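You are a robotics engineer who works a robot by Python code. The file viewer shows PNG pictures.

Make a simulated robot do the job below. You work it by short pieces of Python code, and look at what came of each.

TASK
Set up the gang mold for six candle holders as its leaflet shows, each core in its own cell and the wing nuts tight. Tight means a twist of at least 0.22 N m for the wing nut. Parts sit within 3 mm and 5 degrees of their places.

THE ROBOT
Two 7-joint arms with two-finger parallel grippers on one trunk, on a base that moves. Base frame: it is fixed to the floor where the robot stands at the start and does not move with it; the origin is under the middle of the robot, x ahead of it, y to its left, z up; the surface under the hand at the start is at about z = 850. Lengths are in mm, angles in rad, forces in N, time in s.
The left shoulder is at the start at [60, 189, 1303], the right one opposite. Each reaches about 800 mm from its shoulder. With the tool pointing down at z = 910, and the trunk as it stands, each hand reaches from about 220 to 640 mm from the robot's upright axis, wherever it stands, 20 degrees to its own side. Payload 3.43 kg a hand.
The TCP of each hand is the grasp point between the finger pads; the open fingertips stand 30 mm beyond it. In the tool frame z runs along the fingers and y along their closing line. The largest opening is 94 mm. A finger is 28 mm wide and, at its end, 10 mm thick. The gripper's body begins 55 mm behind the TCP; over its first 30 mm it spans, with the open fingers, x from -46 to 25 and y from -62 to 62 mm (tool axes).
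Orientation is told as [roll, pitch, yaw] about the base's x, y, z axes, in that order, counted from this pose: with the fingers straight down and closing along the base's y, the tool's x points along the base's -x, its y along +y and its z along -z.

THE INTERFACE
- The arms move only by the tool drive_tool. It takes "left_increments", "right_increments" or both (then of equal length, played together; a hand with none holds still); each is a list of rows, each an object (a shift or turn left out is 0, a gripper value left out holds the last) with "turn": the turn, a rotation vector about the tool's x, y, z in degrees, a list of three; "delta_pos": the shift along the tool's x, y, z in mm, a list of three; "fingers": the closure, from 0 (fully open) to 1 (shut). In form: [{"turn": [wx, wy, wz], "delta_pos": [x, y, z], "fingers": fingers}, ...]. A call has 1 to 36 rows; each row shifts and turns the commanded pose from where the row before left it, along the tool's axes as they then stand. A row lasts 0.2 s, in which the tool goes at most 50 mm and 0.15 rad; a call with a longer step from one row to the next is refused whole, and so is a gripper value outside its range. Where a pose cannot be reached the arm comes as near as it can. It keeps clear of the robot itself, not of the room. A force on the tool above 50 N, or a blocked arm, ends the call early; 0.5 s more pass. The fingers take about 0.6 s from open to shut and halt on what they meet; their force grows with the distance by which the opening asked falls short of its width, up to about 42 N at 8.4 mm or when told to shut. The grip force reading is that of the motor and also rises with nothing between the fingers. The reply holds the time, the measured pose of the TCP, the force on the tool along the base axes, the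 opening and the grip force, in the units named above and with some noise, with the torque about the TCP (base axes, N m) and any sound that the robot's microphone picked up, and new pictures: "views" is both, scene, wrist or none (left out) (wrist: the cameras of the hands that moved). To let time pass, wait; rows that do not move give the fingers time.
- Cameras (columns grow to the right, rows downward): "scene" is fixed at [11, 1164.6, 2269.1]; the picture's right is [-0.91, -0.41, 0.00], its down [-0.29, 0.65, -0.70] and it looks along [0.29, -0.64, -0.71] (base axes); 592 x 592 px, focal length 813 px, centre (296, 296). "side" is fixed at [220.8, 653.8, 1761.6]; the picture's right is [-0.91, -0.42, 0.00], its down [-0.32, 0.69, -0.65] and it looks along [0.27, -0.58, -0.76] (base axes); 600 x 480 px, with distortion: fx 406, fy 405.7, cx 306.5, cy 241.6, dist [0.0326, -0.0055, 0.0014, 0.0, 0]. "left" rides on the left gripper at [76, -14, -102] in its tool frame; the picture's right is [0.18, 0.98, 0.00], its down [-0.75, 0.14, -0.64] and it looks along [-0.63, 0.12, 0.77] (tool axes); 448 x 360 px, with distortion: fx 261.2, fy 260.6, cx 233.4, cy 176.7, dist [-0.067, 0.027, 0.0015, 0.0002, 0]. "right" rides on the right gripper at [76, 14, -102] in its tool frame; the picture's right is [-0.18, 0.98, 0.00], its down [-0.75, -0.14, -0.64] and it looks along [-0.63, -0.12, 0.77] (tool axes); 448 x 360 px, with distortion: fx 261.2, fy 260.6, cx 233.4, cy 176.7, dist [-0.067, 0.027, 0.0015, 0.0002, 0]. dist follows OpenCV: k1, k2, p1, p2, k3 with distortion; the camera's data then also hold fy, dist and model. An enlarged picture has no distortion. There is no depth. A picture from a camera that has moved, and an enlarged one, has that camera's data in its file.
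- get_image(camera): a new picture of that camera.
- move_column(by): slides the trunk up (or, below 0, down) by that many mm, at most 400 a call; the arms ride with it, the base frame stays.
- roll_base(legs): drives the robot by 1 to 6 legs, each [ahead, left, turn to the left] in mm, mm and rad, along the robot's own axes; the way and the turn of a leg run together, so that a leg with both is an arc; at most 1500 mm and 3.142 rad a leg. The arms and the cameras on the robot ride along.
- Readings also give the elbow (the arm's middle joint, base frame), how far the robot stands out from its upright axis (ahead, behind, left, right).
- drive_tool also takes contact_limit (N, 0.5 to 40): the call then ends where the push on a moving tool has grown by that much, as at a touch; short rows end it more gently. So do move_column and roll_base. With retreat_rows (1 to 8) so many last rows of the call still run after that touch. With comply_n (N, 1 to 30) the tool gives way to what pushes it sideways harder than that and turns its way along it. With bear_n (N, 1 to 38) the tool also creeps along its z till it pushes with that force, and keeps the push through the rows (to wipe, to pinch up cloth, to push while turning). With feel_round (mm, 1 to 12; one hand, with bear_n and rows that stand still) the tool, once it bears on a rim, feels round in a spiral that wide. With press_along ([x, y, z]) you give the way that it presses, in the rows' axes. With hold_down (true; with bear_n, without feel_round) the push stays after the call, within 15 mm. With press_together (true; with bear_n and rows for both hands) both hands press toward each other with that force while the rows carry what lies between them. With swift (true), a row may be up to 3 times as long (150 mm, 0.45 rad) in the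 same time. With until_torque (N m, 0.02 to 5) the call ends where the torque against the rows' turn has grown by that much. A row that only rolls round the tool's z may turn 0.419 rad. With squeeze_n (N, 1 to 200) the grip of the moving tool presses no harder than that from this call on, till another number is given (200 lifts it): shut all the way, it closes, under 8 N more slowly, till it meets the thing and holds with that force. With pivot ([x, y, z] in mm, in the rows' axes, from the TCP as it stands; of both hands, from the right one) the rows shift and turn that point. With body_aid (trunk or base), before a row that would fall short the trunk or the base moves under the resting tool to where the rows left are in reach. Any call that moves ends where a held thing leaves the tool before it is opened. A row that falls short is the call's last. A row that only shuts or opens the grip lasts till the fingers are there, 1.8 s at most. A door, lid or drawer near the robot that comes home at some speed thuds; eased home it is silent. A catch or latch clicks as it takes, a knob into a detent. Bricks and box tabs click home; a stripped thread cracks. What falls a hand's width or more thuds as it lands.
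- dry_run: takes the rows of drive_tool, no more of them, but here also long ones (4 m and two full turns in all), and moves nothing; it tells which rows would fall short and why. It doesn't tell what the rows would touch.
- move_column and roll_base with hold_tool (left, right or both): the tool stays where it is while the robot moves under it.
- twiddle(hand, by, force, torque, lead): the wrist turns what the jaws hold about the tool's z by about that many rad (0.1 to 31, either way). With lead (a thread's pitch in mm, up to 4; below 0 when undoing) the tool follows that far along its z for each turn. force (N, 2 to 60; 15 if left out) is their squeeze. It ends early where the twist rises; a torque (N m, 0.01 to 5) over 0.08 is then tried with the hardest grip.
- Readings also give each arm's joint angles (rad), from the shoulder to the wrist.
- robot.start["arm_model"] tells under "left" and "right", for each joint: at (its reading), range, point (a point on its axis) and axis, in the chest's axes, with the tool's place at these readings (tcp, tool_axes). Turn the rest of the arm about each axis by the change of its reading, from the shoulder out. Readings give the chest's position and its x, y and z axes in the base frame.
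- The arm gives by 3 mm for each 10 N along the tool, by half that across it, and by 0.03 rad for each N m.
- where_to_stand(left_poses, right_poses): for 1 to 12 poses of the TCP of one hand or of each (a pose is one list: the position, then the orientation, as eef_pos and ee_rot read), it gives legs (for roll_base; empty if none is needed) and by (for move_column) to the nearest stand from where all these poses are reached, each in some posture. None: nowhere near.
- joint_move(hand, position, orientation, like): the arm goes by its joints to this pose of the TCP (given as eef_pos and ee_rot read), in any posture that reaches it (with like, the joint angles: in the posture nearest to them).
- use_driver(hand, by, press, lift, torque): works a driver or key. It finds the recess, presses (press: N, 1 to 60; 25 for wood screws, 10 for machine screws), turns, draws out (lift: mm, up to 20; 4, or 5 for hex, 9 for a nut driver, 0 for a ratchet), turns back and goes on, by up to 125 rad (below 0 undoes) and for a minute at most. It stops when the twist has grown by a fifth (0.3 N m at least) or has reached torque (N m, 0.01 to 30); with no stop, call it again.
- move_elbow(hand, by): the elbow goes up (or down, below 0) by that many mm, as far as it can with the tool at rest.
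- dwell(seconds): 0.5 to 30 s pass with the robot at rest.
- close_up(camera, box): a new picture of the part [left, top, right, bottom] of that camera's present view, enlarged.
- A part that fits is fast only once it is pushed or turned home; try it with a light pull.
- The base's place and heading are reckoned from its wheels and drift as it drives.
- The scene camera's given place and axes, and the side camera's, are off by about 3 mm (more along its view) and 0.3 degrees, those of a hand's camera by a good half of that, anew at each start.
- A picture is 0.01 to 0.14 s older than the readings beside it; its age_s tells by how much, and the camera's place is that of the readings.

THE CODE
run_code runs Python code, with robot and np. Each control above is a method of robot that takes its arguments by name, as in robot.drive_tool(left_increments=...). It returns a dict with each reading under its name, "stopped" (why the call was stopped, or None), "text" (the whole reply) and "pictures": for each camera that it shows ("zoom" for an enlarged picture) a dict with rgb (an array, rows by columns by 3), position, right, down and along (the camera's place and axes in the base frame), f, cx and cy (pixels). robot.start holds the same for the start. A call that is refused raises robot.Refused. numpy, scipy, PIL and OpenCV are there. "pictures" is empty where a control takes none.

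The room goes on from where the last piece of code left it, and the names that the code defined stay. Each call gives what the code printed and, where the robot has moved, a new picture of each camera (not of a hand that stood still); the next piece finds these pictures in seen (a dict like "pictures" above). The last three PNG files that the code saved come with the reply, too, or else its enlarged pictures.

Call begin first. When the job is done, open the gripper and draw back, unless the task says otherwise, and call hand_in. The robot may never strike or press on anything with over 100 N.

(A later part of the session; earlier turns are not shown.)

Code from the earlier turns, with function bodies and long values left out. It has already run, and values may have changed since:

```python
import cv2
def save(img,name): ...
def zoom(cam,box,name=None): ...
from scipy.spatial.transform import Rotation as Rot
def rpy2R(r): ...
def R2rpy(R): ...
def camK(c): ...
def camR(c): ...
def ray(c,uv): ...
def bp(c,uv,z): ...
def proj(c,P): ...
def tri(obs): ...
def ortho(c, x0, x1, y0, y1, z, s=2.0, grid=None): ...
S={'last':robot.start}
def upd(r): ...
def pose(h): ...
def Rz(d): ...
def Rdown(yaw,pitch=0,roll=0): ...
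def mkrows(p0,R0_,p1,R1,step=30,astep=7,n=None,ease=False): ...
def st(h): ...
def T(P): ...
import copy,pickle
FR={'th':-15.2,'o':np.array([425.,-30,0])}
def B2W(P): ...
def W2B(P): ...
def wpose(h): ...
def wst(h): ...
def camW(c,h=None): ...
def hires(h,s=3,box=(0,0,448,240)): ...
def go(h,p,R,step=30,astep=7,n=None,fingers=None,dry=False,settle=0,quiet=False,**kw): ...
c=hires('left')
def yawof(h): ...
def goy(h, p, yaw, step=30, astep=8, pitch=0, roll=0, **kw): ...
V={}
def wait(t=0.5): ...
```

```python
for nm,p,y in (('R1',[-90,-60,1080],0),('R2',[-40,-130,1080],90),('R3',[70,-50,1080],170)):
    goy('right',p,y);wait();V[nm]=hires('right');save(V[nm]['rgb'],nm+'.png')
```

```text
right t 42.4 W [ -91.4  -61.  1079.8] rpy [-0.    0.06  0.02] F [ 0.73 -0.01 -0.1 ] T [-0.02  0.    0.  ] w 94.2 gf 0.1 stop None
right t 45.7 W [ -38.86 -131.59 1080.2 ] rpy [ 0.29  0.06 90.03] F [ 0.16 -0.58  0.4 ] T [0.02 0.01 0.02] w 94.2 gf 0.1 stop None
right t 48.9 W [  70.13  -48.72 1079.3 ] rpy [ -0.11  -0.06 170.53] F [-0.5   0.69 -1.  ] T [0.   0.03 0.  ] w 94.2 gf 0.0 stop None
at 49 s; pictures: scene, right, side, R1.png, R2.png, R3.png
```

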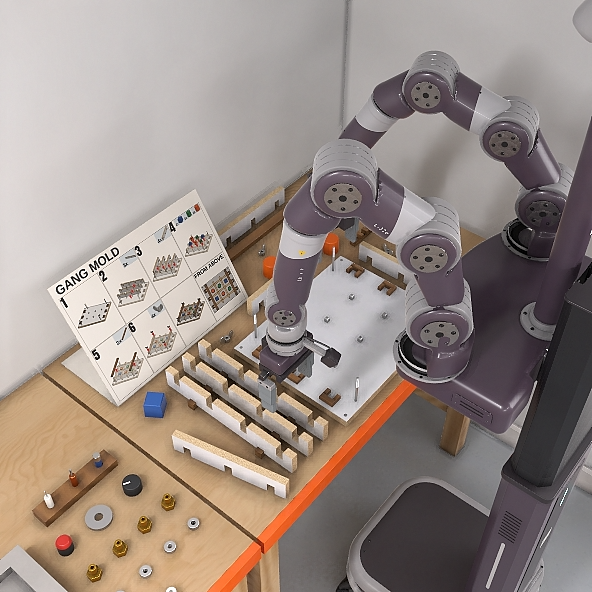

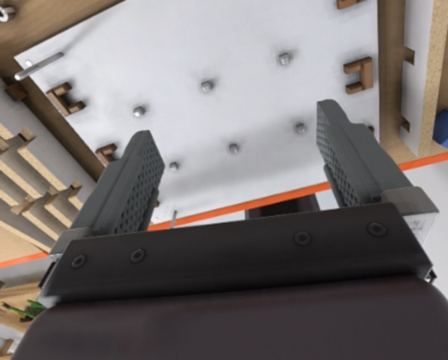

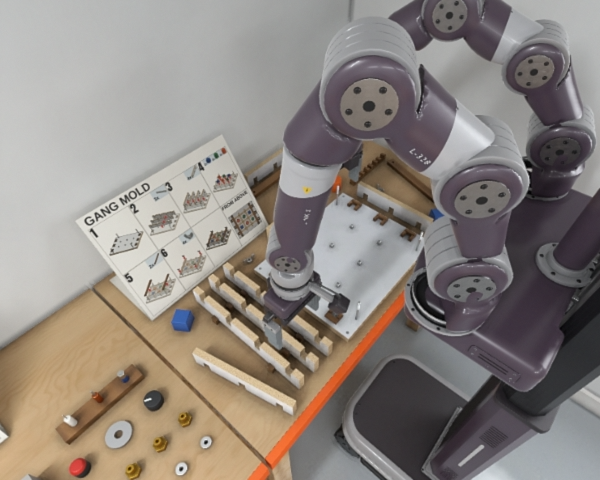

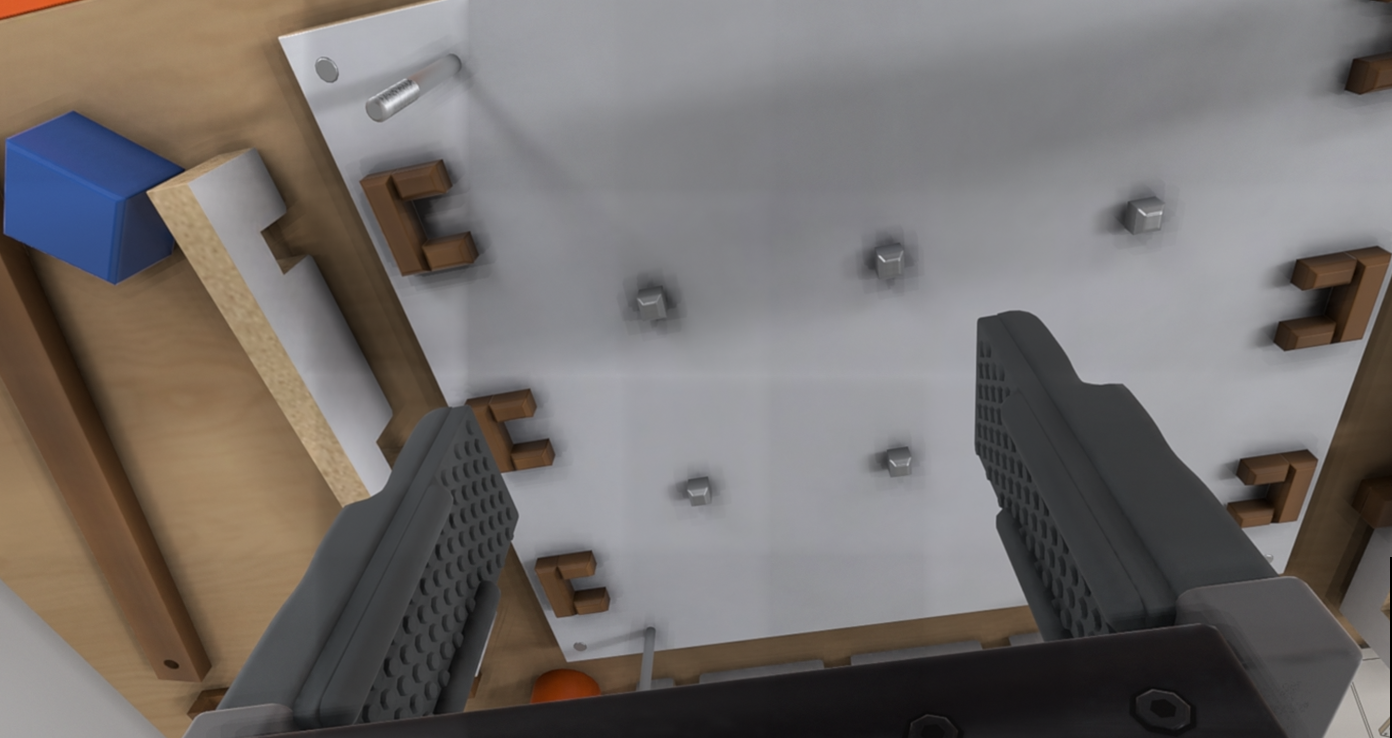

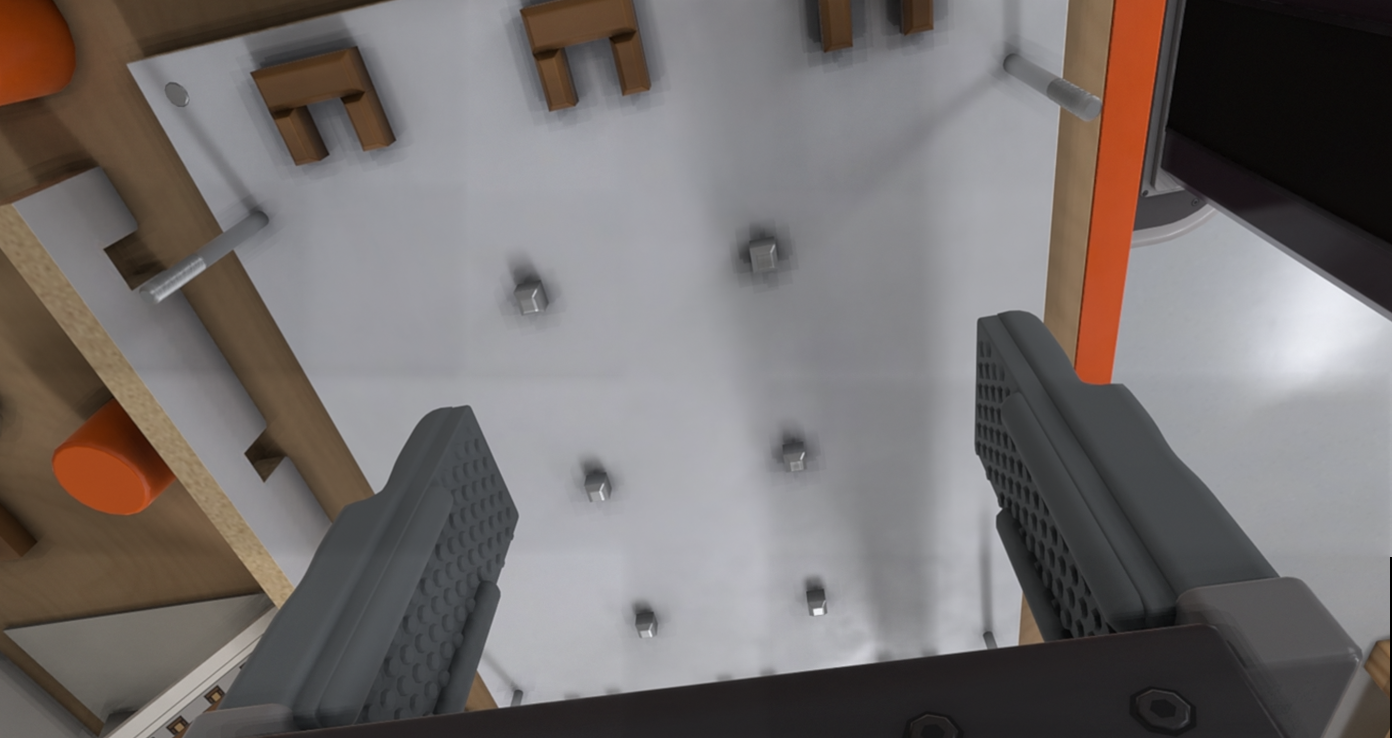

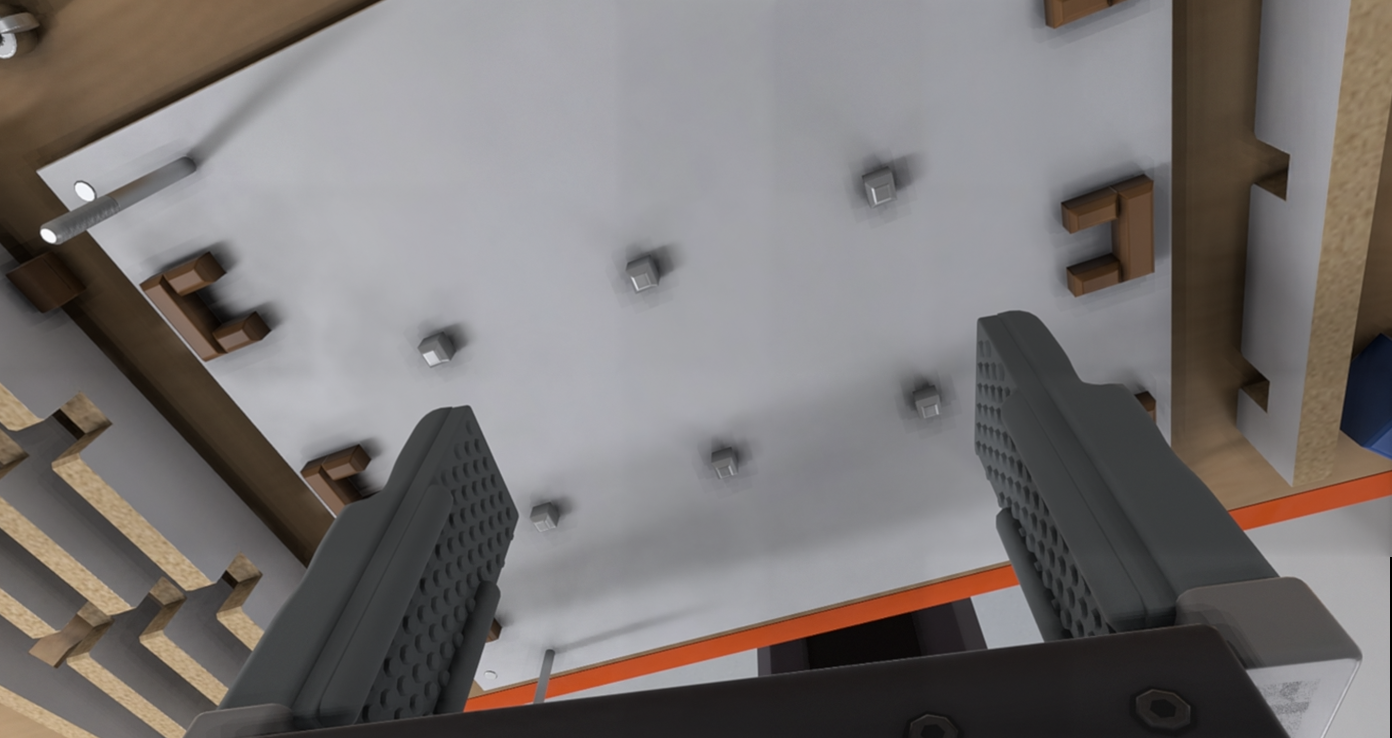

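```python
goy('right',[20,-50,1080],40)
for nm,p,y in (('R4',[0,-10,1080],-90),('R5',[-60,-200,1110],-90),('R6',[130,-260,1110],0)):
    goy('right',p,y);wait();V[nm]=hires('right');save(V[nm]['rgb'],nm+'.png')
```

```text
right t 53.3 W [  18.    -50.24 1081.8 ] rpy [ 0.    0.   39.61] F [-0.76  0.52  0.4 ] T [-0.06  0.02  0.01] w 94.2 gf 0.0 stop None
right t 57.2 W [   1.58   -9.62 1078.1 ] rpy [ -0.17  -0.06 -89.65] F [ 0.33  0.3  -0.7 ] T [-0.01  0.02 -0.02] w 94.2 gf 0.0 stop None
right t 59.7 W [ -61.45 -200.63 1108.9 ] rpy [  0.23   0.4  -90.05] F [-0.38  0.62 -0.3 ] T [ 0.02 -0.04  0.01] w 94.2 gf 0.1 stop None
right t 63.6 W [ 130.44 -260.41 1111.6 ] rpy [-0.17  0.34 -0.33] F [-0.34  0.11  0.7 ] T [-0.01 -0.01  0.  ] w 94.2 gf 0.0 stop None
at 64 s; pictures: scene, right, side, R4.png, R5.png, R6.png
```

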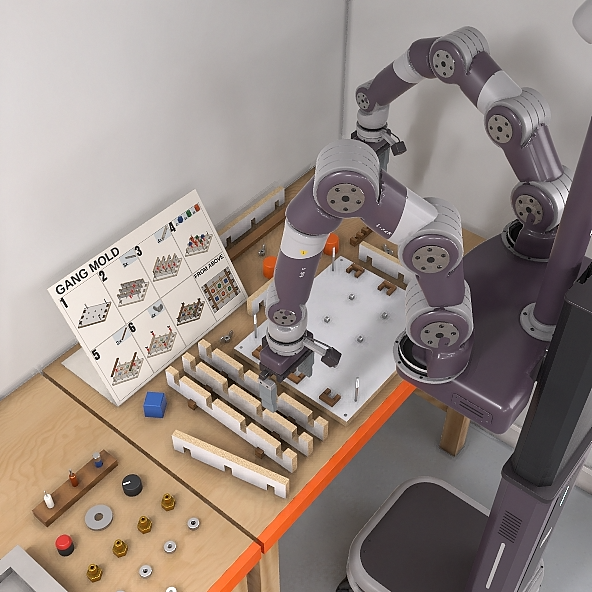

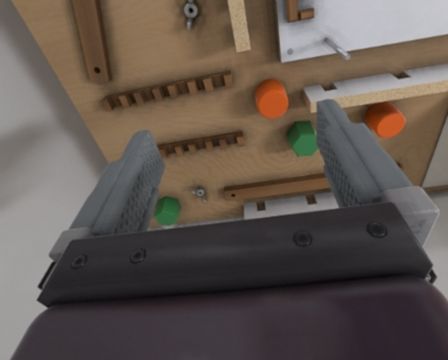

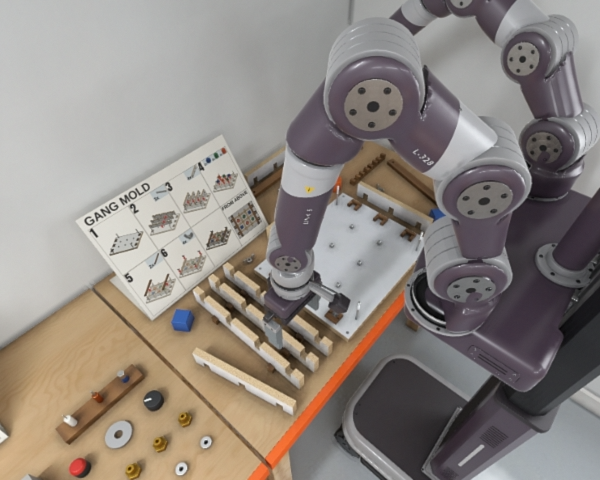

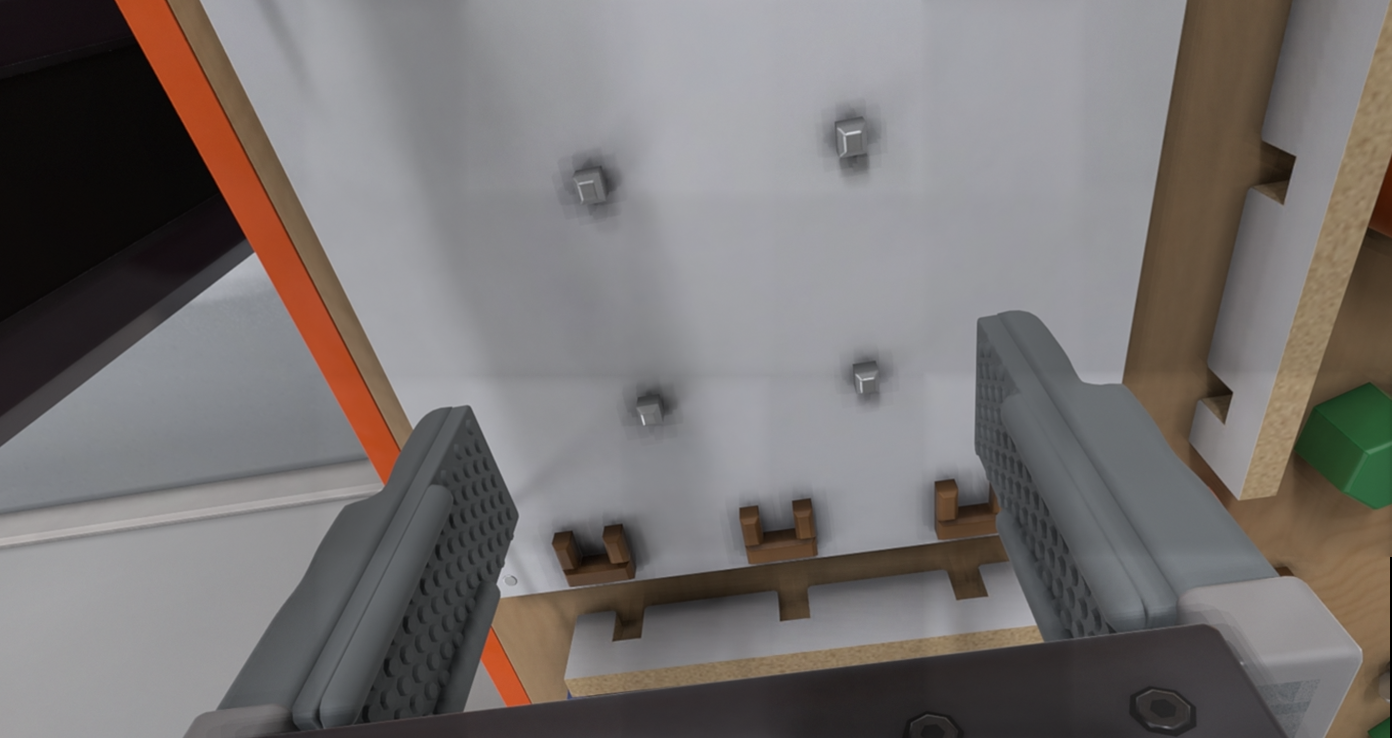

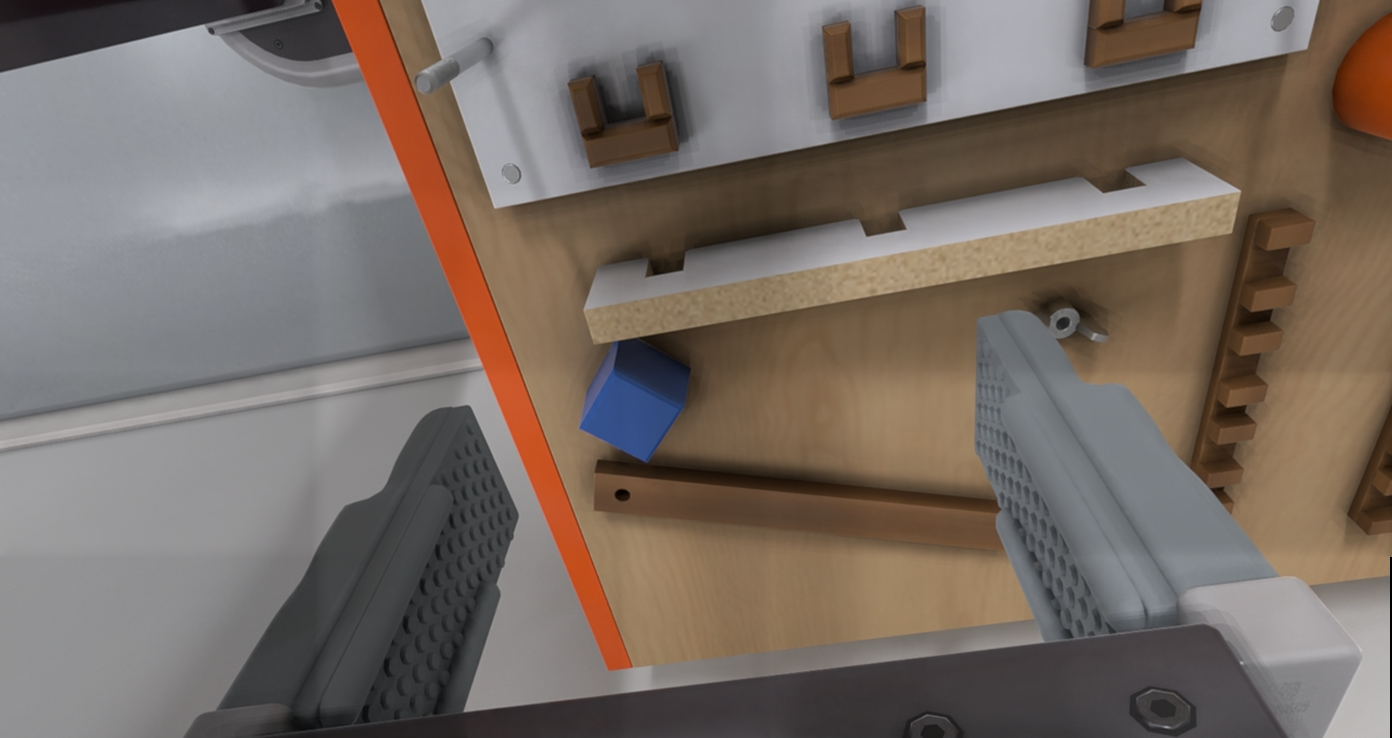

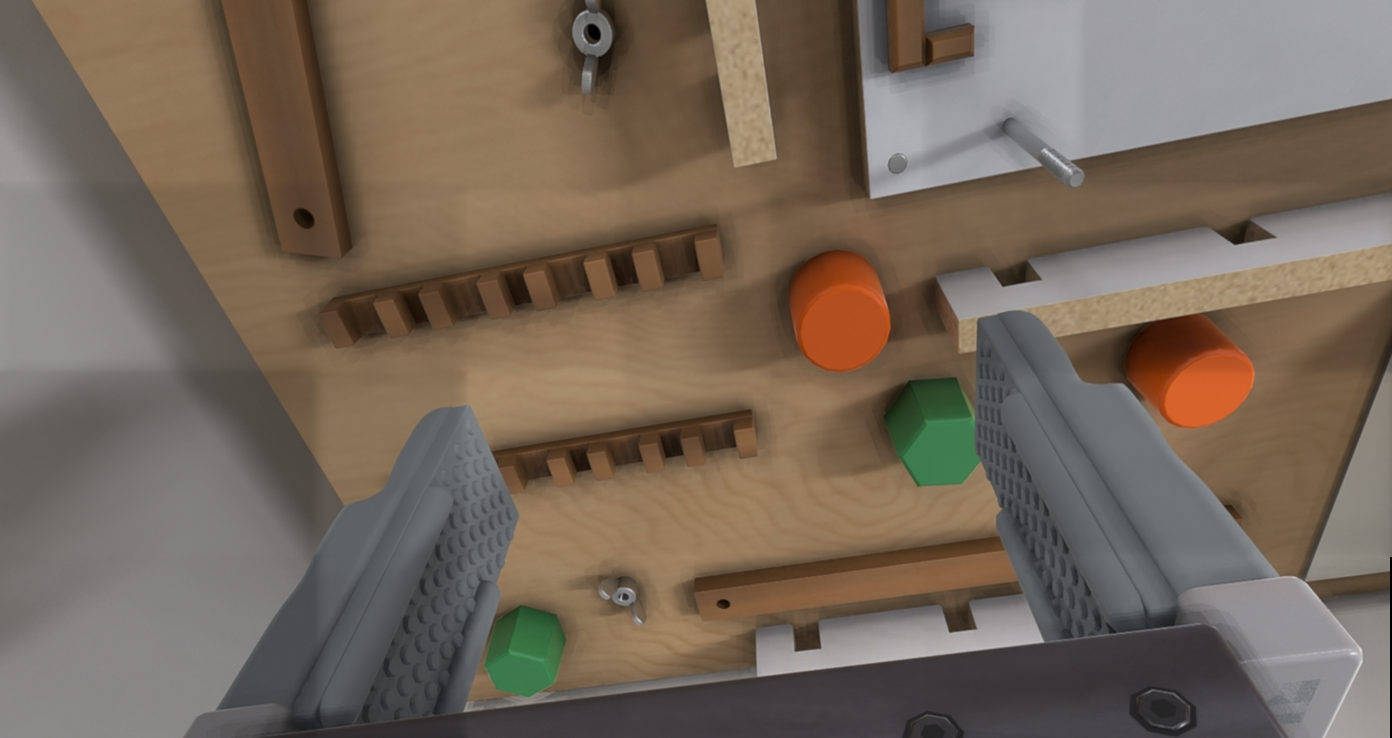

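```python
from scipy.optimize import least_squares
OBS={
'L0':dict(Pfr=(297,208),Pfm=(541,254),Pfl=(770,296),Pnl=(831,29),Sfr=(134,380),Sfl=(899,499),Cfr=(115,398),Cfl=(913,519),Tfr=(136,479),Tfl=(838,577)),
'L1':dict(Pnr=(279,212),Pnm=(541,262),Pnl=(782,309),Pfm=(531,465),Pfl=(734,497),Snl=(1111,70),Sfl=(854,647),Cnl=(1159,40),Cfl=(867,662),Tnl=(1056,113)),
'L2':dict(Pnl=(688,268),Pfl=(921,313),Pnm=(656,470),Pfm=(854,503),Pnr=(633,614),Pfr=(804,637),Sfl=(1278,104),Cfl=(1329,73),Tnl=(361,118),Tfl=(1303,308)),
'L3':dict(Pfl=(588,187),Pfm=(825,277),Pfr=(1034,358),Pnl=(533,407),Pnm=(737,471),Pnr=(918,528),Snr=(965,682)),
'L4':dict(Pfm=(589,156),Pnm=(852,209),Pfl=(571,397),Pnl=(790,431),Snl=(926,593),Cnl=(939,610)),
'L5':dict(Sfl=(330,8),Snl=(1087,172),Cfl=(301,38),Cnl=(1100,207),Tnl=(1231,86)),
'L6':dict(Pnl=(99,201),Pfl=(164,412)),
'R1':dict(Pnr=(651,311),Pnm=(890,268),Pnl=(1149,221),Pfr=(697,499),Pfm=(901,469),Snr=(326,69),Sfr=(580,647),Cnr=(279,38),Cfr=(567,661),Tnr=(376,111)),
'R2':dict(Pfr=(528,304),Pnr=(763,260),Pfm=(596,493),Pnm=(796,464),Pfl=(645,631),Pnl=(818,608),Sfr=(177,94),Cfr=(129,64),Tfr=(148,296),Tnr=(1092,110)),
'R3':dict(Pfl=(431,356),Pfm=(641,280),Pfr=(880,193),Pnl=(540,524),Pnm=(723,470),Pnr=(929,409),Sfl=(84,190),Cfl=(37,172),Tfl=(48,235),Snl=(490,675)),
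'R4':dict(Pnm=(587,190),Pfm=(852,144),Pnr=(648,418),Pfr=(869,385),Snr=(510,580)),
'R5':dict(Snr=(511,173),Sfr=(1282,18),Cnr=(495,208),Cfr=(1307,49),Tnr=(424,84)),
'R6':dict(Sfr=(897,163),Cfr=(871,198),Tfr=(1075,178))}
names=sorted({k for o in OBS.values() for k in o}); views=list(OBS)
X0=np.array([tri([(V[v],o[n]) for v,o in OBS.items() if n in o])[0] for n in names])
def corr(c,cal,e=np.zeros(6)):
    p,Rm=c['raw']; p=p+cal[3:]@Rm+e[3:]; Rm=Rot.from_rotvec(cal[:3]).as_matrix()@Rm@Rot.from_rotvec(e[:3]).as_matrix()
    return p,Rm
def res(x,det=False):
    cal={'left':x[:6],'right':x[6:12]};X=x[12:12+3*len(names)].reshape(-1,3);E=x[12+3*len(names):].reshape(-1,6)
    out=[]
    for i,v in enumerate(views):
        c=V[v];p,Rm=corr(c,cal[c['hand']],E[i])
        for n,uv in OBS[v].items():
            Q=Rm@(X[names.index(n)]-p);out+=[(Q[0]/Q[2]*c['f']+c['cx']-uv[0])/.7,(Q[1]/Q[2]*c['f']+c['cy']-uv[1])/.7]
    if det: return np.array(out)*.7
    return np.r_[out,(E/np.r_[[.001]*3,[.4]*3]).ravel(),x[:12]/np.tile(np.r_[[.004]*3,[2.]*3],2)]
x=np.r_[np.zeros(12),X0.ravel(),np.zeros(6*len(views))]
sol=least_squares(res,x,loss='soft_l1',x_scale='jac');x=sol.x
print('rms px',res(x,True).std(),np.abs(res(x,True)).max())
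print('cal',np.degrees(x[:3]),x[3:6],np.degrees(x[6:9]),x[9:12])
cov=np.linalg.inv(sol.jac.T@sol.jac);sd_=np.sqrt(np.diag(cov));print('sd',np.degrees(sd_[:3]),sd_[3:6],np.degrees(sd_[6:9]),sd_[9:12])
X=x[12:12+3*len(names)].reshape(-1,3);E=x[12+3*len(names):].reshape(-1,6)
for n,p in zip(names,X):print(n,p)
for v,e in zip(views,E):print(v,np.degrees(e[:3]),e[3:])
```

```text
rms px 0.6648708081313923 3.14908661980212
cal [ 0.23  0.26 -0.1 ] [1.44 1.19 1.01] [0.08 0.43 0.19] [ 1.8  -2.18 -2.01]
sd [0.08 0.09 0.07] [0.6  1.35 1.55] [0.08 0.1  0.08] [0.6  1.37 1.56]
Cfl [158.92 193.09 869.81]
Cfr [ 155.36 -204.38  871.28]
Cnl [-158.68  194.78  869.36]
Cnr [-161.76 -202.68  869.56]
Pfl [ 47.53  90.01 880.67]
Pfm [ 46.82  -5.64 880.75]
Pfr [  46.26 -100.7   880.63]
Pnl [-48.17  90.54 880.48]
Pnm [-48.68  -4.7  880.55]
Pnr [ -49.15 -100.34  880.72]
Sfl [147.66 181.61 869.67]
Sfr [ 144.19 -192.97  871.24]
Snl [-147.48  183.45  869.08]
Snr [-150.31 -191.18  870.15]
Tfl [140.95 137.82 946.82]
Tfr [ 138.32 -149.2   948.2 ]
Tnl [-141.37  139.78  946.68]
Tnr [-143.7  -147.25  946.85]
L0 [ 0.02 -0.06  0.01] [-2.04  0.1   0.11]
L1 [-0.02 -0.09 -0.08] [-1.55  0.18 -0.78]
L2 [ 0.15 -0.12  0.05] [-2.07 -0.6   0.09]
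L3 [-0.01 -0.01  0.09] [-0.36  0.08  0.19]
L4 [-0.01 -0.03 -0.04] [-0.09  0.09  0.01]
L5 [ 0.01 -0.01  0.03] [-0.05 -0.11 -0.03]
L6 [-0.02  0.04 -0.03] [0.33 0.19 0.  ]
R1 [-0.    0.02 -0.05] [ 0.99 -0.04 -0.09]
R2 [-0.09  0.06 -0.01] [0.36 0.13 0.11]
R3 [ 0.02  0.04 -0.01] [ 0.27 -0.55  0.15]
R4 [-0.    0.02 -0.01] [ 0.54 -0.   -0.15]
R5 [-0.02  0.02  0.07] [0.06 1.03 0.05]
R6 [ 0.03 -0.    0.02] [ 0.08 -0.42 -0.07]
at 64 s; pictures: none, as the robot has not moved
```

```python
def res2(x,sp=.4,sa=.001):
    y=x[:-6].copy();E=y[12+3*len(names):].reshape(-1,6).copy();E0=E.copy()
    for i,v in enumerate(views):
        s=1 if v[0]=='L' else -1
        E[i,3:]+=s*x[-3:]; E[i,:3]+=s*x[-6:-3]
    y[12+3*len(names):]=E.ravel()
    return np.r_[res(y,True)/.7,(E0/np.r_[[sa]*3,[sp]*3]).ravel(),x[:12]/np.tile(np.r_[[.004]*3,[2.]*3],2),x[-6:-3]/.003,x[-3:]/3]
for sp in (.5,2.):
    sol2=least_squares(res2,np.r_[x,np.zeros(6)],x_scale='jac',args=(sp,));x2=sol2.x
    print('cost',sol2.cost,'cal',np.degrees(x2[:3]),x2[3:6],np.degrees(x2[6:9]),x2[9:12],'arm',np.degrees(x2[-6:-3]),x2[-3:])
    E=x2[12+3*len(names):-6].reshape(-1,6)
    for v,e in zip(views,E):print(v,np.degrees(e[:3]),e[3:])
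# camera pose relative to the tool reading
for v in views:
    p,R=V[v]['tool'];pc,Rc=V[v]['raw'];print(v,(pc-p)@R,(Rc@R)[2]*1000,(Rc@R)[0]*1000)
```

```text
cost 99.8890909704856 cal [0.22 0.02 0.13] [0.28 1.08 0.86] [0.09 0.23 0.39] [ 1.1  -2.3  -1.92] arm [ 0.09 -0.02  0.03] [-1.43  0.52 -0.1 ]
L0 [-0.02 -0.04 -0.  ] [-0.61  0.5   0.19]
L1 [-0.03 -0.04 -0.08] [-0.46  0.33 -0.72]
L2 [ 0.1  -0.08  0.04] [-0.66 -1.02  0.07]
L3 [-0.    0.08  0.06] [ 0.48 -0.25  0.23]
L4 [-0.02  0.02 -0.03] [0.75 0.06 0.21]
L5 [-0.01 -0.    0.02] [0.03 0.06 0.08]
L6 [-0.03  0.04 -0.02] [ 0.45  0.33 -0.06]
R1 [ 0.02 -0.01 -0.07] [ 0.16 -0.25 -0.14]
R2 [-0.04  0.01 -0.02] [-0.02 -0.01  0.14]
R3 [ 0.03  0.01 -0.02] [-0.3  -0.41  0.18]
R4 [ 0.   -0.04  0.  ] [-0.11  0.06 -0.15]
R5 [-0.02  0.01  0.08] [ 0.08  0.69 -0.02]
R6 [-0.   -0.    0.02] [ 0.21 -0.09 -0.01]
cost 85.0142600707575 cal [0.21 0.08 0.09] [0.47 0.99 0.82] [0.11 0.29 0.35] [ 1.17 -2.03 -1.69] arm [0.07 0.   0.03] [-1.32  0.34 -0.  ]
L0 [ 0.   -0.01  0.01] [-0.84  0.7   0.09]
L1 [-0.01  0.01 -0.06] [-0.64  0.62 -1.16]
L2 [ 0.05 -0.04  0.01] [-1.06 -1.54  0.16]
L3 [-0.02  0.06  0.07] [ 0.4  -0.51  0.56]
L4 [-0.01 -0.03 -0.05] [0.8  0.2  0.44]
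L5 [-0.01 -0.    0.01] [-0.11  0.07  0.22]
L6 [-0.    0.01  0.  ] [ 1.16  0.54 -0.31]
R1 [ 0.   -0.01 -0.06] [-0.08 -0.13 -0.03]
R2 [-0.04  0.01 -0.02] [-0.14 -0.45  0.34]
R3 [ 0.    0.04 -0.02] [ 0.   -1.09  0.26]
R4 [ 0.01 -0.03  0.  ] [ 0.22  0.26 -0.38]
R5 [0.02 0.01 0.09] [0.35 1.35 0.17]
R6 [-0.01 -0.02  0.01] [-0.06 -0.02 -0.35]
L0 [  76.26  -15.57 -100.99] [-632.86  119.43  765.  ] [184.32 982.87  -0.96]
L1 [  74.23  -16.1  -102.73] [-631.95  117.31  766.08] [182.2  983.26  -0.27]
L2 [ 76.02 -13.05 -99.86] [-630.89  122.04  766.21] [185.26 982.68  -3.98]
L3 [  76.4   -13.27 -102.01] [-630.99  118.34  766.72] [184.1  982.91  -0.19]
L4 [  77.91  -15.29 -101.18] [-630.54  116.77  767.33] [182.61 983.19   0.44]
L5 [ 78.5  -14.07 -99.25] [-630.74  119.23  766.78] [184.89 982.76  -0.72]
L6 [  76.71  -14.68 -100.9 ] [-630.91  116.46  767.07] [182.45 983.21   0.79]
R1 [  77.4    13.74 -103.62] [-630.51 -119.84  766.87] [-187.91  982.19   -1.  ]
R2 [  75.93   16.18 -102.81] [-631.72 -117.86  766.18] [-183.54  983.01   -0.12]
R3 [  75.2    14.59 -103.07] [-632.35 -115.77  765.98] [-181.74  983.35   -1.41]
R4 [  76.7    12.17 -102.81] [-632.52 -115.72  765.85] [-183.76  982.97   -3.24]
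R5 [  74.81   13.1  -104.46] [-629.21 -118.68  768.12] [-184.33  982.86    0.86]
R6 [  78.12   14.9  -102.78] [-631.23 -114.55  767.09] [-182.87  983.13   -3.67]
at 64 s; pictures: none, as the robot has not moved
```

```python
goy('right',[60,-150,1000],0)
def one(h,box):
    z=robot.close_up(camera=h,box=[float(b) for b in box])['pictures']['zoom'];c=camW(z,h);c['tool']=wpose(h);return c
def orth(c,cen,half,z,s=8): return ortho(c,cen[0]-half,cen[0]+half,cen[1]-half,cen[1]+half,z,s)
c=camW(robot.get_image(camera='right')['pictures']['right'],'right')
uv=proj(c,[46,-100.7,880.6]);print(uv)
box=[uv[0]-37,max(0,uv[1]-30),uv[0]+37,max(0,uv[1]-30)+60]
ref=None
for d in ([0,0,0],[-0.5,0,0],[-0.5,0,0],[-0.5,0,0],[-.5,0,0],[0.5,0,0],[0.5,0,0],[0,.5,0],[0,.5,0],[0,.5,0],[0,-.5,0],[0,-.5,0],[0,0,.5],[0,0,.5],[0,0,-.5]):
    r=upd(robot.drive_tool(right_increments=[{'delta_pos':d},{'delta_pos':[0,0,0]}]));c=one('right',box)
    g=cv2.cvtColor(orth(c,[46,-100.7],12,880.6),cv2.COLOR_RGB2GRAY).astype(np.float32)
    if ref is None: ref=g
    sh,_=cv2.phaseCorrelate(ref-ref.mean(),g-g.mean(),cv2.createHanningWindow(g.shape[::-1],cv2.CV_32F))
    print(d,'tool',wpose('right')[0],'cam',c['position'],np.array(c['along'])*1000,'err',-np.array(sh[::-1])/8,r['right_joint angles'],r['chest position'])
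save(orth(c,[46,-100.7],12,880.6),'a.png')
```

```text
right t 66.0 W [  61.1  -147.85  998.5 ] rpy [ 0.29 -0.34  0.13] F [ 0.85 -0.08 -0.7 ] T [-0.   -0.02 -0.01] w 94.2 gf 0.1 stop None
[288.67  52.84]
[0, 0, 0] tool [  61.46 -147.65  998.5 ] cam [ -17.5 -134.7 1101.3] [ 634.88 -114.43 -764.09] err [-0.  0.] [-0.105, 0.709, 0.49, 1.635, 0.014, 0.302, 0.087] [60.8, 69.9, 1306.3]
[-0.5, 0, 0] tool [  61.46 -147.65  998.5 ] cam [ -17.47 -134.8  1101.4 ] [ 634.88 -114.43 -764.09] err [ 0.03 -0.04] [-0.105, 0.709, 0.49, 1.635, 0.014, 0.302, 0.087] [60.8, 69.9, 1306.3]
[-0.5, 0, 0] tool [  61.39 -147.77  998.6 ] cam [ -17.47 -134.8  1101.4 ] [ 634.89 -114.41 -764.09] err [ 0.04 -0.  ] [-0.105, 0.709, 0.49, 1.635, 0.014, 0.302, 0.087] [60.7, 69.9, 1306.3]
[-0.5, 0, 0] tool [  60.62 -147.98  999.5 ] cam [ -16.46 -135.45 1102.3 ] [ 634.65 -113.82 -764.37] err [0.1  0.31] [-0.103, 0.71, 0.489, 1.632, 0.016, 0.304, 0.086] [60.7, 69.8, 1306.3]
[-0.5, 0, 0] tool [  60.59 -147.89  999.5 ] cam [ -16.58 -135.38 1102.3 ] [ 634.69 -113.92 -764.32] err [0.07 0.3 ] [-0.103, 0.71, 0.489, 1.632, 0.014, 0.304, 0.086] [60.7, 69.9, 1306.3]
[0.5, 0, 0] tool [  60.59 -147.89  999.5 ] cam [ -16.58 -135.38 1102.3 ] [ 634.68 -113.95 -764.33] err [0.05 0.29] [-0.103, 0.71, 0.489, 1.632, 0.014, 0.304, 0.086] [60.7, 69.9, 1306.3]
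[0.5, 0, 0] tool [  60.59 -147.89  999.5 ] cam [ -16.58 -135.38 1102.3 ] [ 634.69 -113.95 -764.32] err [0.08 0.31] [-0.103, 0.71, 0.489, 1.632, 0.014, 0.304, 0.086] [60.7, 69.9, 1306.3]
[0, 0.5, 0] tool [  60.48 -148.23  999.4 ] cam [ -17.15 -134.81 1101.9 ] [ 634.68 -114.09 -764.3 ] err [-0.45  0.03] [-0.105, 0.709, 0.489, 1.634, 0.014, 0.304, 0.087] [60.7, 69.8, 1306.3]
[0, 0.5, 0] tool [  60.48 -148.23  999.3 ] cam [ -17.25 -134.84 1101.8 ] [ 634.59 -113.98 -764.4 ] err [-0.51 -0.02] [-0.105, 0.709, 0.489, 1.634, 0.014, 0.304, 0.087] [60.7, 69.8, 1306.3]
[0, 0.5, 0] tool [  60.3  -147.55  999.9 ] cam [ -18.14 -134.25 1102.1 ] [ 635.33 -113.65 -763.83] err [-0.7  -0.02] [-0.106, 0.707, 0.489, 1.635, 0.014, 0.304, 0.089] [60.7, 69.9, 1306.3]
[0, -0.5, 0] tool [  60.32 -147.65  999.8 ] cam [ -18.11 -134.35 1102.1 ] [ 635.27 -113.51 -763.9 ] err [-0.69 -0.05] [-0.106, 0.707, 0.489, 1.635, 0.014, 0.304, 0.089] [60.7, 69.9, 1306.3]
[0, -0.5, 0] tool [  60.08 -148.65  998.9 ] cam [ -17.86 -134.9  1101.5 ] [ 634.14 -113.07 -764.9 ] err [-0.07  0.37] [-0.105, 0.709, 0.49, 1.635, 0.016, 0.3, 0.087] [60.7, 69.8, 1306.3]
[0, 0, 0.5] tool [  60.27 -148.6   999.1 ] cam [ -17.66 -134.85 1101.7 ] [ 634.41 -113.14 -764.67] err [-0.07  0.42] [-0.105, 0.709, 0.49, 1.635, 0.014, 0.3, 0.087] [60.7, 69.9, 1306.3]
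[0, 0, 0.5] tool [  60.61 -148.71  998.3 ] cam [ -18.2  -134.79 1100.9 ] [ 633.17 -113.86 -765.59] err [-1.18  0.36] [-0.105, 0.71, 0.49, 1.634, 0.014, 0.3, 0.087] [60.8, 69.9, 1306.3]
[0, 0, -0.5] tool [  60.93 -148.73  998.5 ] cam [ -17.95 -134.93 1101.1 ] [ 633.4  -113.89 -765.4 ] err [-1.19  0.3 ] [-0.105, 0.71, 0.49, 1.634, 0.014, 0.302, 0.087] [60.7, 69.9, 1306.3]
at 74 s; pictures: scene, right, side, a.png
```

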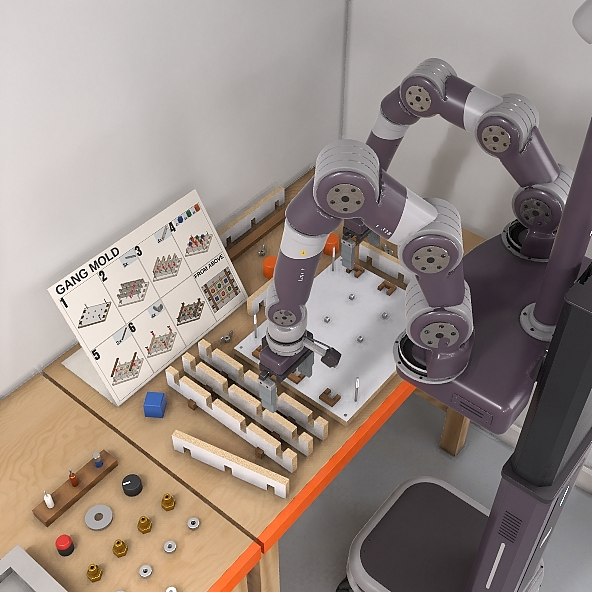

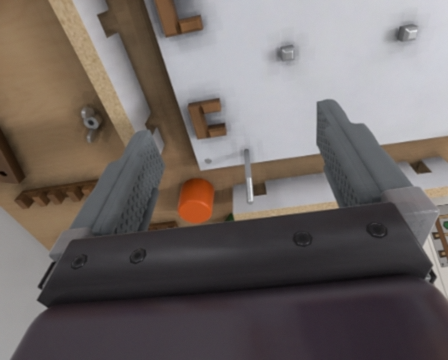

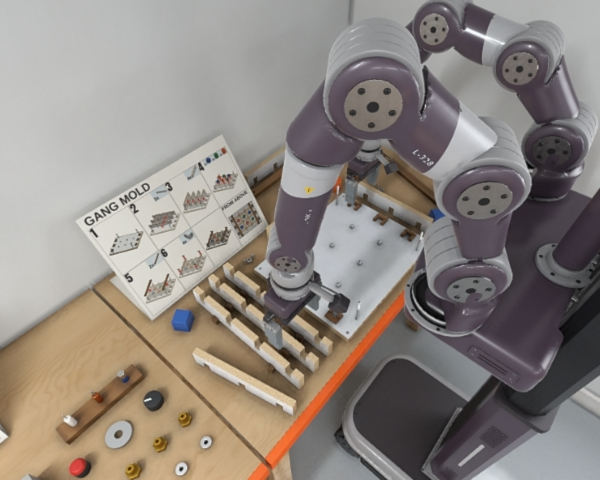

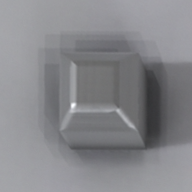

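```python
sol2=least_squares(res2,np.r_[x,np.zeros(6)],x_scale='jac',args=(.7,));x2=sol2.x
X=x2[12:12+3*len(names)].reshape(-1,3);PT=dict(zip(names,X))
cen=np.mean([PT[n] for n in names if n[0] in 'SCP'],0)
def sgn(n): return np.array([{'n':-1,'f':1}[n[1]],{'l':1,'m':0,'r':-1}[n[2]]])
dims={k:np.mean([np.abs(PT[n][:2]-cen[:2]) for n in names if n[0]==k and n[2]!='m'],0) for k in 'SCPT'};print(dims,{k:np.mean([PT[n][2] for n in names if n[0]==k]) for k in 'SCPT'})
A=np.array([sgn(n)*dims[n[0]] for n in names]);B=X[:,:2]-cen[:2]
ang=np.degrees(np.arctan2((A[:,0]*B[:,1]-A[:,1]*B[:,0]).sum(),(A*B).sum()));print(cen,ang)
print(np.c_[B@Rz(ang)[:2,:2]-A,X[:,2]].T)
print(x2[:12],x2[-6:])
FR0=copy.deepcopy(FR)
FR['o']=W2B([cen[0],cen[1],0]);FR['th']+=ang
def grip(h,f,n=1,**kw):
    r=upd(robot.drive_tool(**{h+'_increments':[{'fingers':float(f)}]+[{'delta_pos':[0,0,0]}]*n},**kw));wst(h);return r
def rel(h,d,n=1,settle=1,quiet=False,turn=None,**kw):
    p,R=wpose(h);dl=[float(a) for a in R.T@np.array(d,float)/n]
    row={'delta_pos':dl}
    if turn is not None: row['turn']=[float(a) for a in R.T@np.array(turn,float)/n]
    r=upd(robot.drive_tool(**{h+'_increments':[row]*n+[{'delta_pos':[0,0,0]}]*settle},**kw))
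    if not quiet: wst(h)
    return r
def meanF(h,t=.6):
    r=wait(t);return np.array(r[h+'_mean force'])@Rz(FR['th'])
goy('right',[0,-50,915],0,fingers=0.9)
r=rel('right',[0,0,-22],n=22,contact_limit=4);print(r['text']);print(meanF('right'));wst('right')
rel('right',[0,0,60],n=3)
```

```text
{'S': array([147.52, 187.41]), 'C': array([158.82, 198.88]), 'P': array([47.81, 95.52]), 'T': array([141.26, 143.7 ])} {'S': np.float64(869.810623990342), 'C': np.float64(869.6312979507813), 'P': np.float64(880.3531493627256), 'T': np.float64(946.8750815747518)}
[ -0.93  -4.93 874.28] -0.11648590805231973
[[  0.07  -0.61  -0.25  -0.28   0.14   0.33   0.49   0.15   0.26   0.48   0.17  -0.55  -0.23  -0.16   0.07  -0.44  -0.15  -0.23]
 [  0.49   0.38  -0.19  -0.09  -0.18  -0.29  -0.16  -0.3   -0.09  -0.32   0.4    0.27  -0.02   0.11   0.21   0.22   0.17   0.16]
 [869.43 870.86 869.05 869.18 880.52 880.35 880.23 880.29 880.28 880.46 869.37 870.89 868.92 870.07 946.56 947.88 946.49 946.57]]
[ 0.    0.    0.    0.33  1.07  0.87  0.    0.    0.01  1.14 -2.3  -1.91] [ 0.   -0.    0.   -1.42  0.47 -0.06]
right t 75.8 W [  2.33 -49.43 916.2 ] rpy [-0.34  0.06  0.13] F [-0.77 -1.35  0.1 ] T [ 0.01 -0.02  0.01] w 10.2 gf 0.0 stop None
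right t 80.0 W [  1.27 -51.27 899.5 ] rpy [-0.34  0.17  0.13] F [-1.04  1.17 -0.1 ] T [-0.01  0.02  0.  ] w 10.2 gf 0.2 stop stopped in row 18 (right hand): the force on the tool changed by as much as was asked; the commanded pose now lies on the row's line, as far along as the tool got
t: 80.0
left_eef_pos: [404.5, 317.7, 1096.9]
left_ee_rot: [-0.004, 0.0, -0.259]
left_wrist_force: [0.2, -0.2, -0.1]
left_torque: [0.0, 0.01, 0.0]
left_width: 93.8
left_grip_force: 0.2
left_joint angles: [0.602, 0.202, 0.489, 2.246, 0.024, 0.206, -0.618]
left_elbow: [317.3, 288.0, 1563.7]
right_eef_pos: [410.5, -84.3, 899.5]
right_ee_rot: [-0.006, 0.003, -0.265]
right_wrist_force: [-0.7, 1.4, -0.1]
right_torque: [0.0, 0.02, 0.0]
right_width: 10.2
right_grip_force: 0.2
right_joint angles: [-0.398, 0.934, 0.597, 1.531, -0.042, 0.08, 0.44]
right_elbow: [352.3, -91.6, 1373.7]
right joints allow a turn about the tool's z of: [2.618, -6.109]
trunk travel left (down, up): [-878.0, 112.0]
robot x, y, heading: [60.9, 73.0, -0.268]
stands out: [428.0, 264.0, 392.0, 273.0]
chest position: [63.0, 70.6, 1305.4]
chest axes: [[0.9645, -0.2641, -0.0015], [0.2641, 0.9645, -0.001], [0.0017, 0.0005, 1.0]]
stopped in row 18 (right hand): the force on the tool changed by as much as was asked; the commanded pose now lies on the row's line, as far along as the tool got
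[ 0.09 -0.14 -0.17]
right t 80.6 W [  1.18 -51.3  899.6 ] rpy [-0.34  0.06  0.13] F [0.1  0.03 0.7 ] T [-0.04  0.02 -0.02] w 10.2 gf 0.0 stop None
right t 82.3 W [  0.09 -50.35 957.9 ] rpy [-0.34  0.17  0.13] F [-0.58 -0.16 -0.2 ] T [-0.01 -0.01 -0.01] w 10.2 gf 0.0 stop None
at 82 s; pictures: scene, right, side
```

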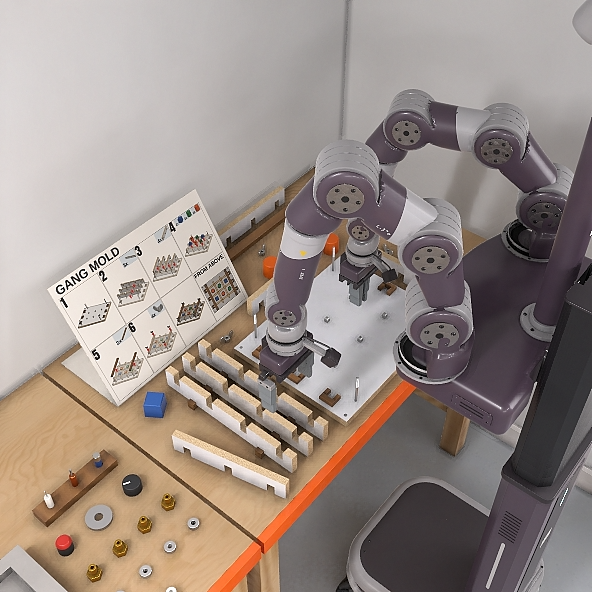

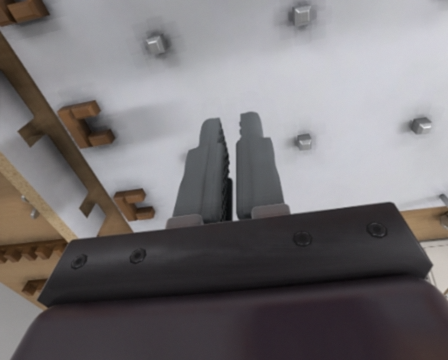

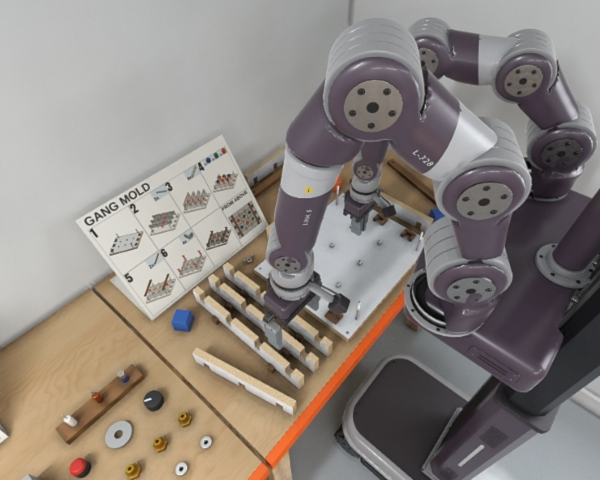

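```python
CAL={'left':(x2[:3],x2[3:6]),'right':(x2[6:9],x2[9:12])}
E=x2[12+3*len(names):-6].reshape(-1,6)
for i,v in enumerate(views):
    s=1 if v[0]=='L' else -1
    c=V[v];p,Rm=corr(c,x2[:6] if s==1 else x2[6:12],E[i]+s*x2[-6:])
    c['position']=(p-[cen[0],cen[1],0])@Rz(ang);c['right'],c['down'],c['along']=Rm@Rz(ang)
ZP=869.7
PM={n:np.r_[sgn(n)*dims[n[0]],{'S':870.0,'C':ZP,'P':880.4,'T':946.8}[n[0]]] for n in names}
def T3(*obs):
    P,e=tri([(V[v] if isinstance(v,str) else v,uv) for v,uv in obs]);return P,np.abs(e).max()
print('wall1 near end',T3(('L5',(1047,346)),('L1',(1332,139))),T3(('L5',(1034,379)),('L1',(1368,150))))
print('wall2 near end',T3(('L6',(638,35)),('L6',(638,35)),('L5',(975,441))))
print('cross wall L',T3(('L5',(492,606)),('L6',(879,604))),T3(('L5',(498,625)),('L6',(908,604))),T3(('L5',(955,595)),('L6',(955,27))),T3(('L5',(952,615)),('L6',(1004,27))))
print('cross wall R',T3(('R5',(1241,191)),('R6',(777,158))),T3(('R5',(1233,232)),('R6',(734,167))),T3(('R5',(584,310)),('R1',(188,183))),T3(('R5',(594,344)),('R1',(147,192))))
print('cross wall B',T3(('L4',(149,333)),('L2',(1287,421))),T3(('L4',(106,326)),('L2',(1320,428))),T3(('R4',(1241,499)),('R6',(959,319))),T3(('R4',(1275,496)),('R6',(959,353))))
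save(np.vstack([ortho(V['L2'],-130,130,130,210,881,4).transpose(1,0,2),ortho(V['L5'],-130,130,130,210,881,4).transpose(1,0,2),ortho(V['R2'],-130,130,-210,-130,881,4).transpose(1,0,2)]),'a.png')
```

```text
wall1 near end (array([-146.39,  247.14,  907.36]), np.float64(4.4)) (array([-146.32,  260.75,  908.65]), np.float64(0.1))
wall2 near end (array([-143.07,  297.9 ,  896.41]), np.float64(9.8))
cross wall L (array([ 83.18, 452.86, 899.52]), np.float64(1.0)) (array([ 79.91, 467.75, 899.54]), np.float64(1.3)) (array([-166.86,  396.11,  898.21]), np.float64(0.1)) (array([-170.28,  410.88,  898.99]), np.float64(1.5))
cross wall R (array([ 128.66, -235.09,  902.05]), np.float64(0.1)) (array([ 129.34, -250.95,  901.04]), np.float64(0.9)) (array([-127.34, -237.19,  899.23]), np.float64(0.3)) (array([-127.35, -252.24,  900.03]), np.float64(0.1))
cross wall B (array([204.21,  86.74, 899.89]), np.float64(0.9)) (array([219.08,  86.54, 900.34]), np.float64(1.3)) (array([ 205.38, -168.62,  899.96]), np.float64(1.8)) (array([ 219.92, -168.88,  900.69]), np.float64(0.0))
at 82 s; pictures: a.png
```

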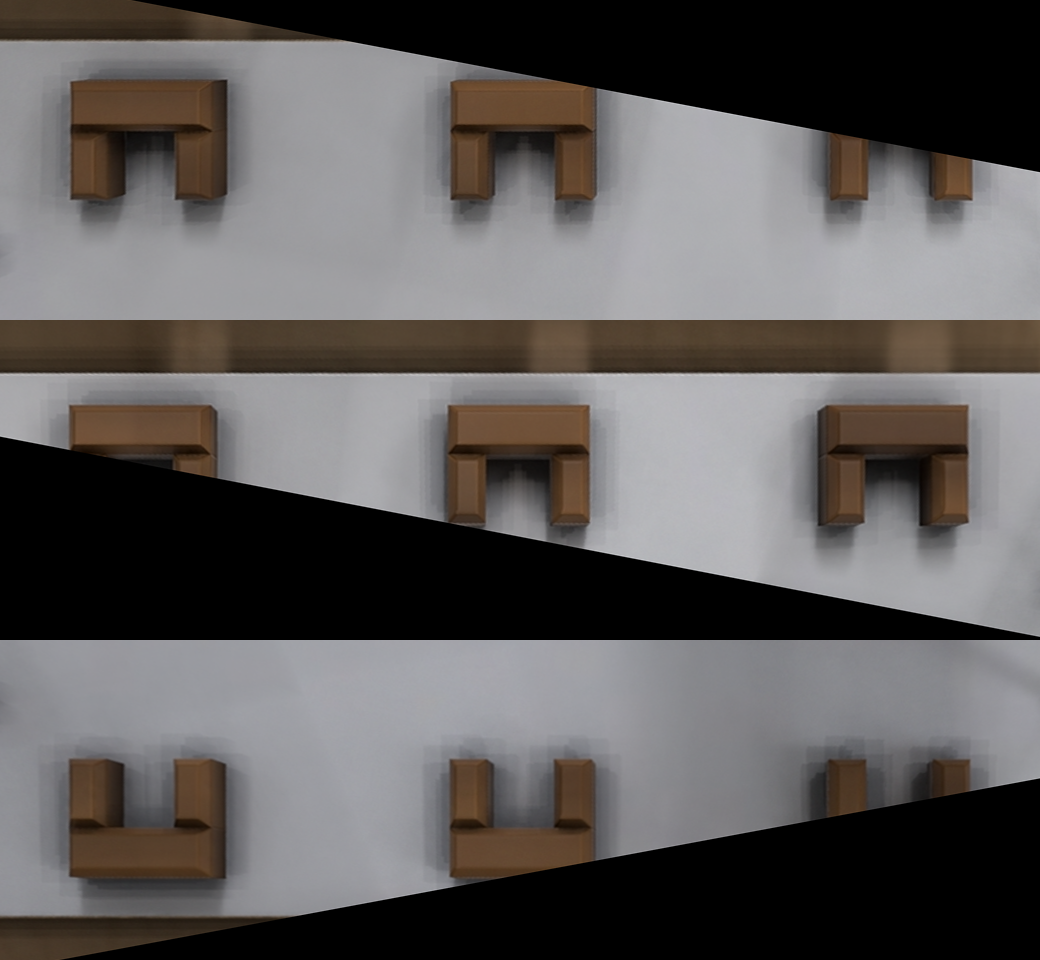

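```python
goy('right',[-40,-260,1080],0,fingers=0)
goy('left',[30,290,1090],0);wait();V['L7']=hires('left')
a=[ortho(V[v],-170,240,230,380,908.3,2.5,50) for v in ('L5','L6','L7')]
save(np.hstack(a),'a.png')
```

```text
right t 84.8 W [ -41.39 -261.2  1080.1 ] rpy [ 0.17  0.   -0.21] F [0.26 0.18 1.5 ] T [ 0.    0.   -0.01] w 93.9 gf 0.1 stop None
left t 86.3 W [  26.02  289.57 1089.3 ] rpy [-0.11 -0.17 -0.21] F [0.47 1.68 0.1 ] T [-0.02 -0.01  0.01] w 93.8 gf 0.0 stop None
at 87 s; pictures: scene, right, left, side, a.png
```

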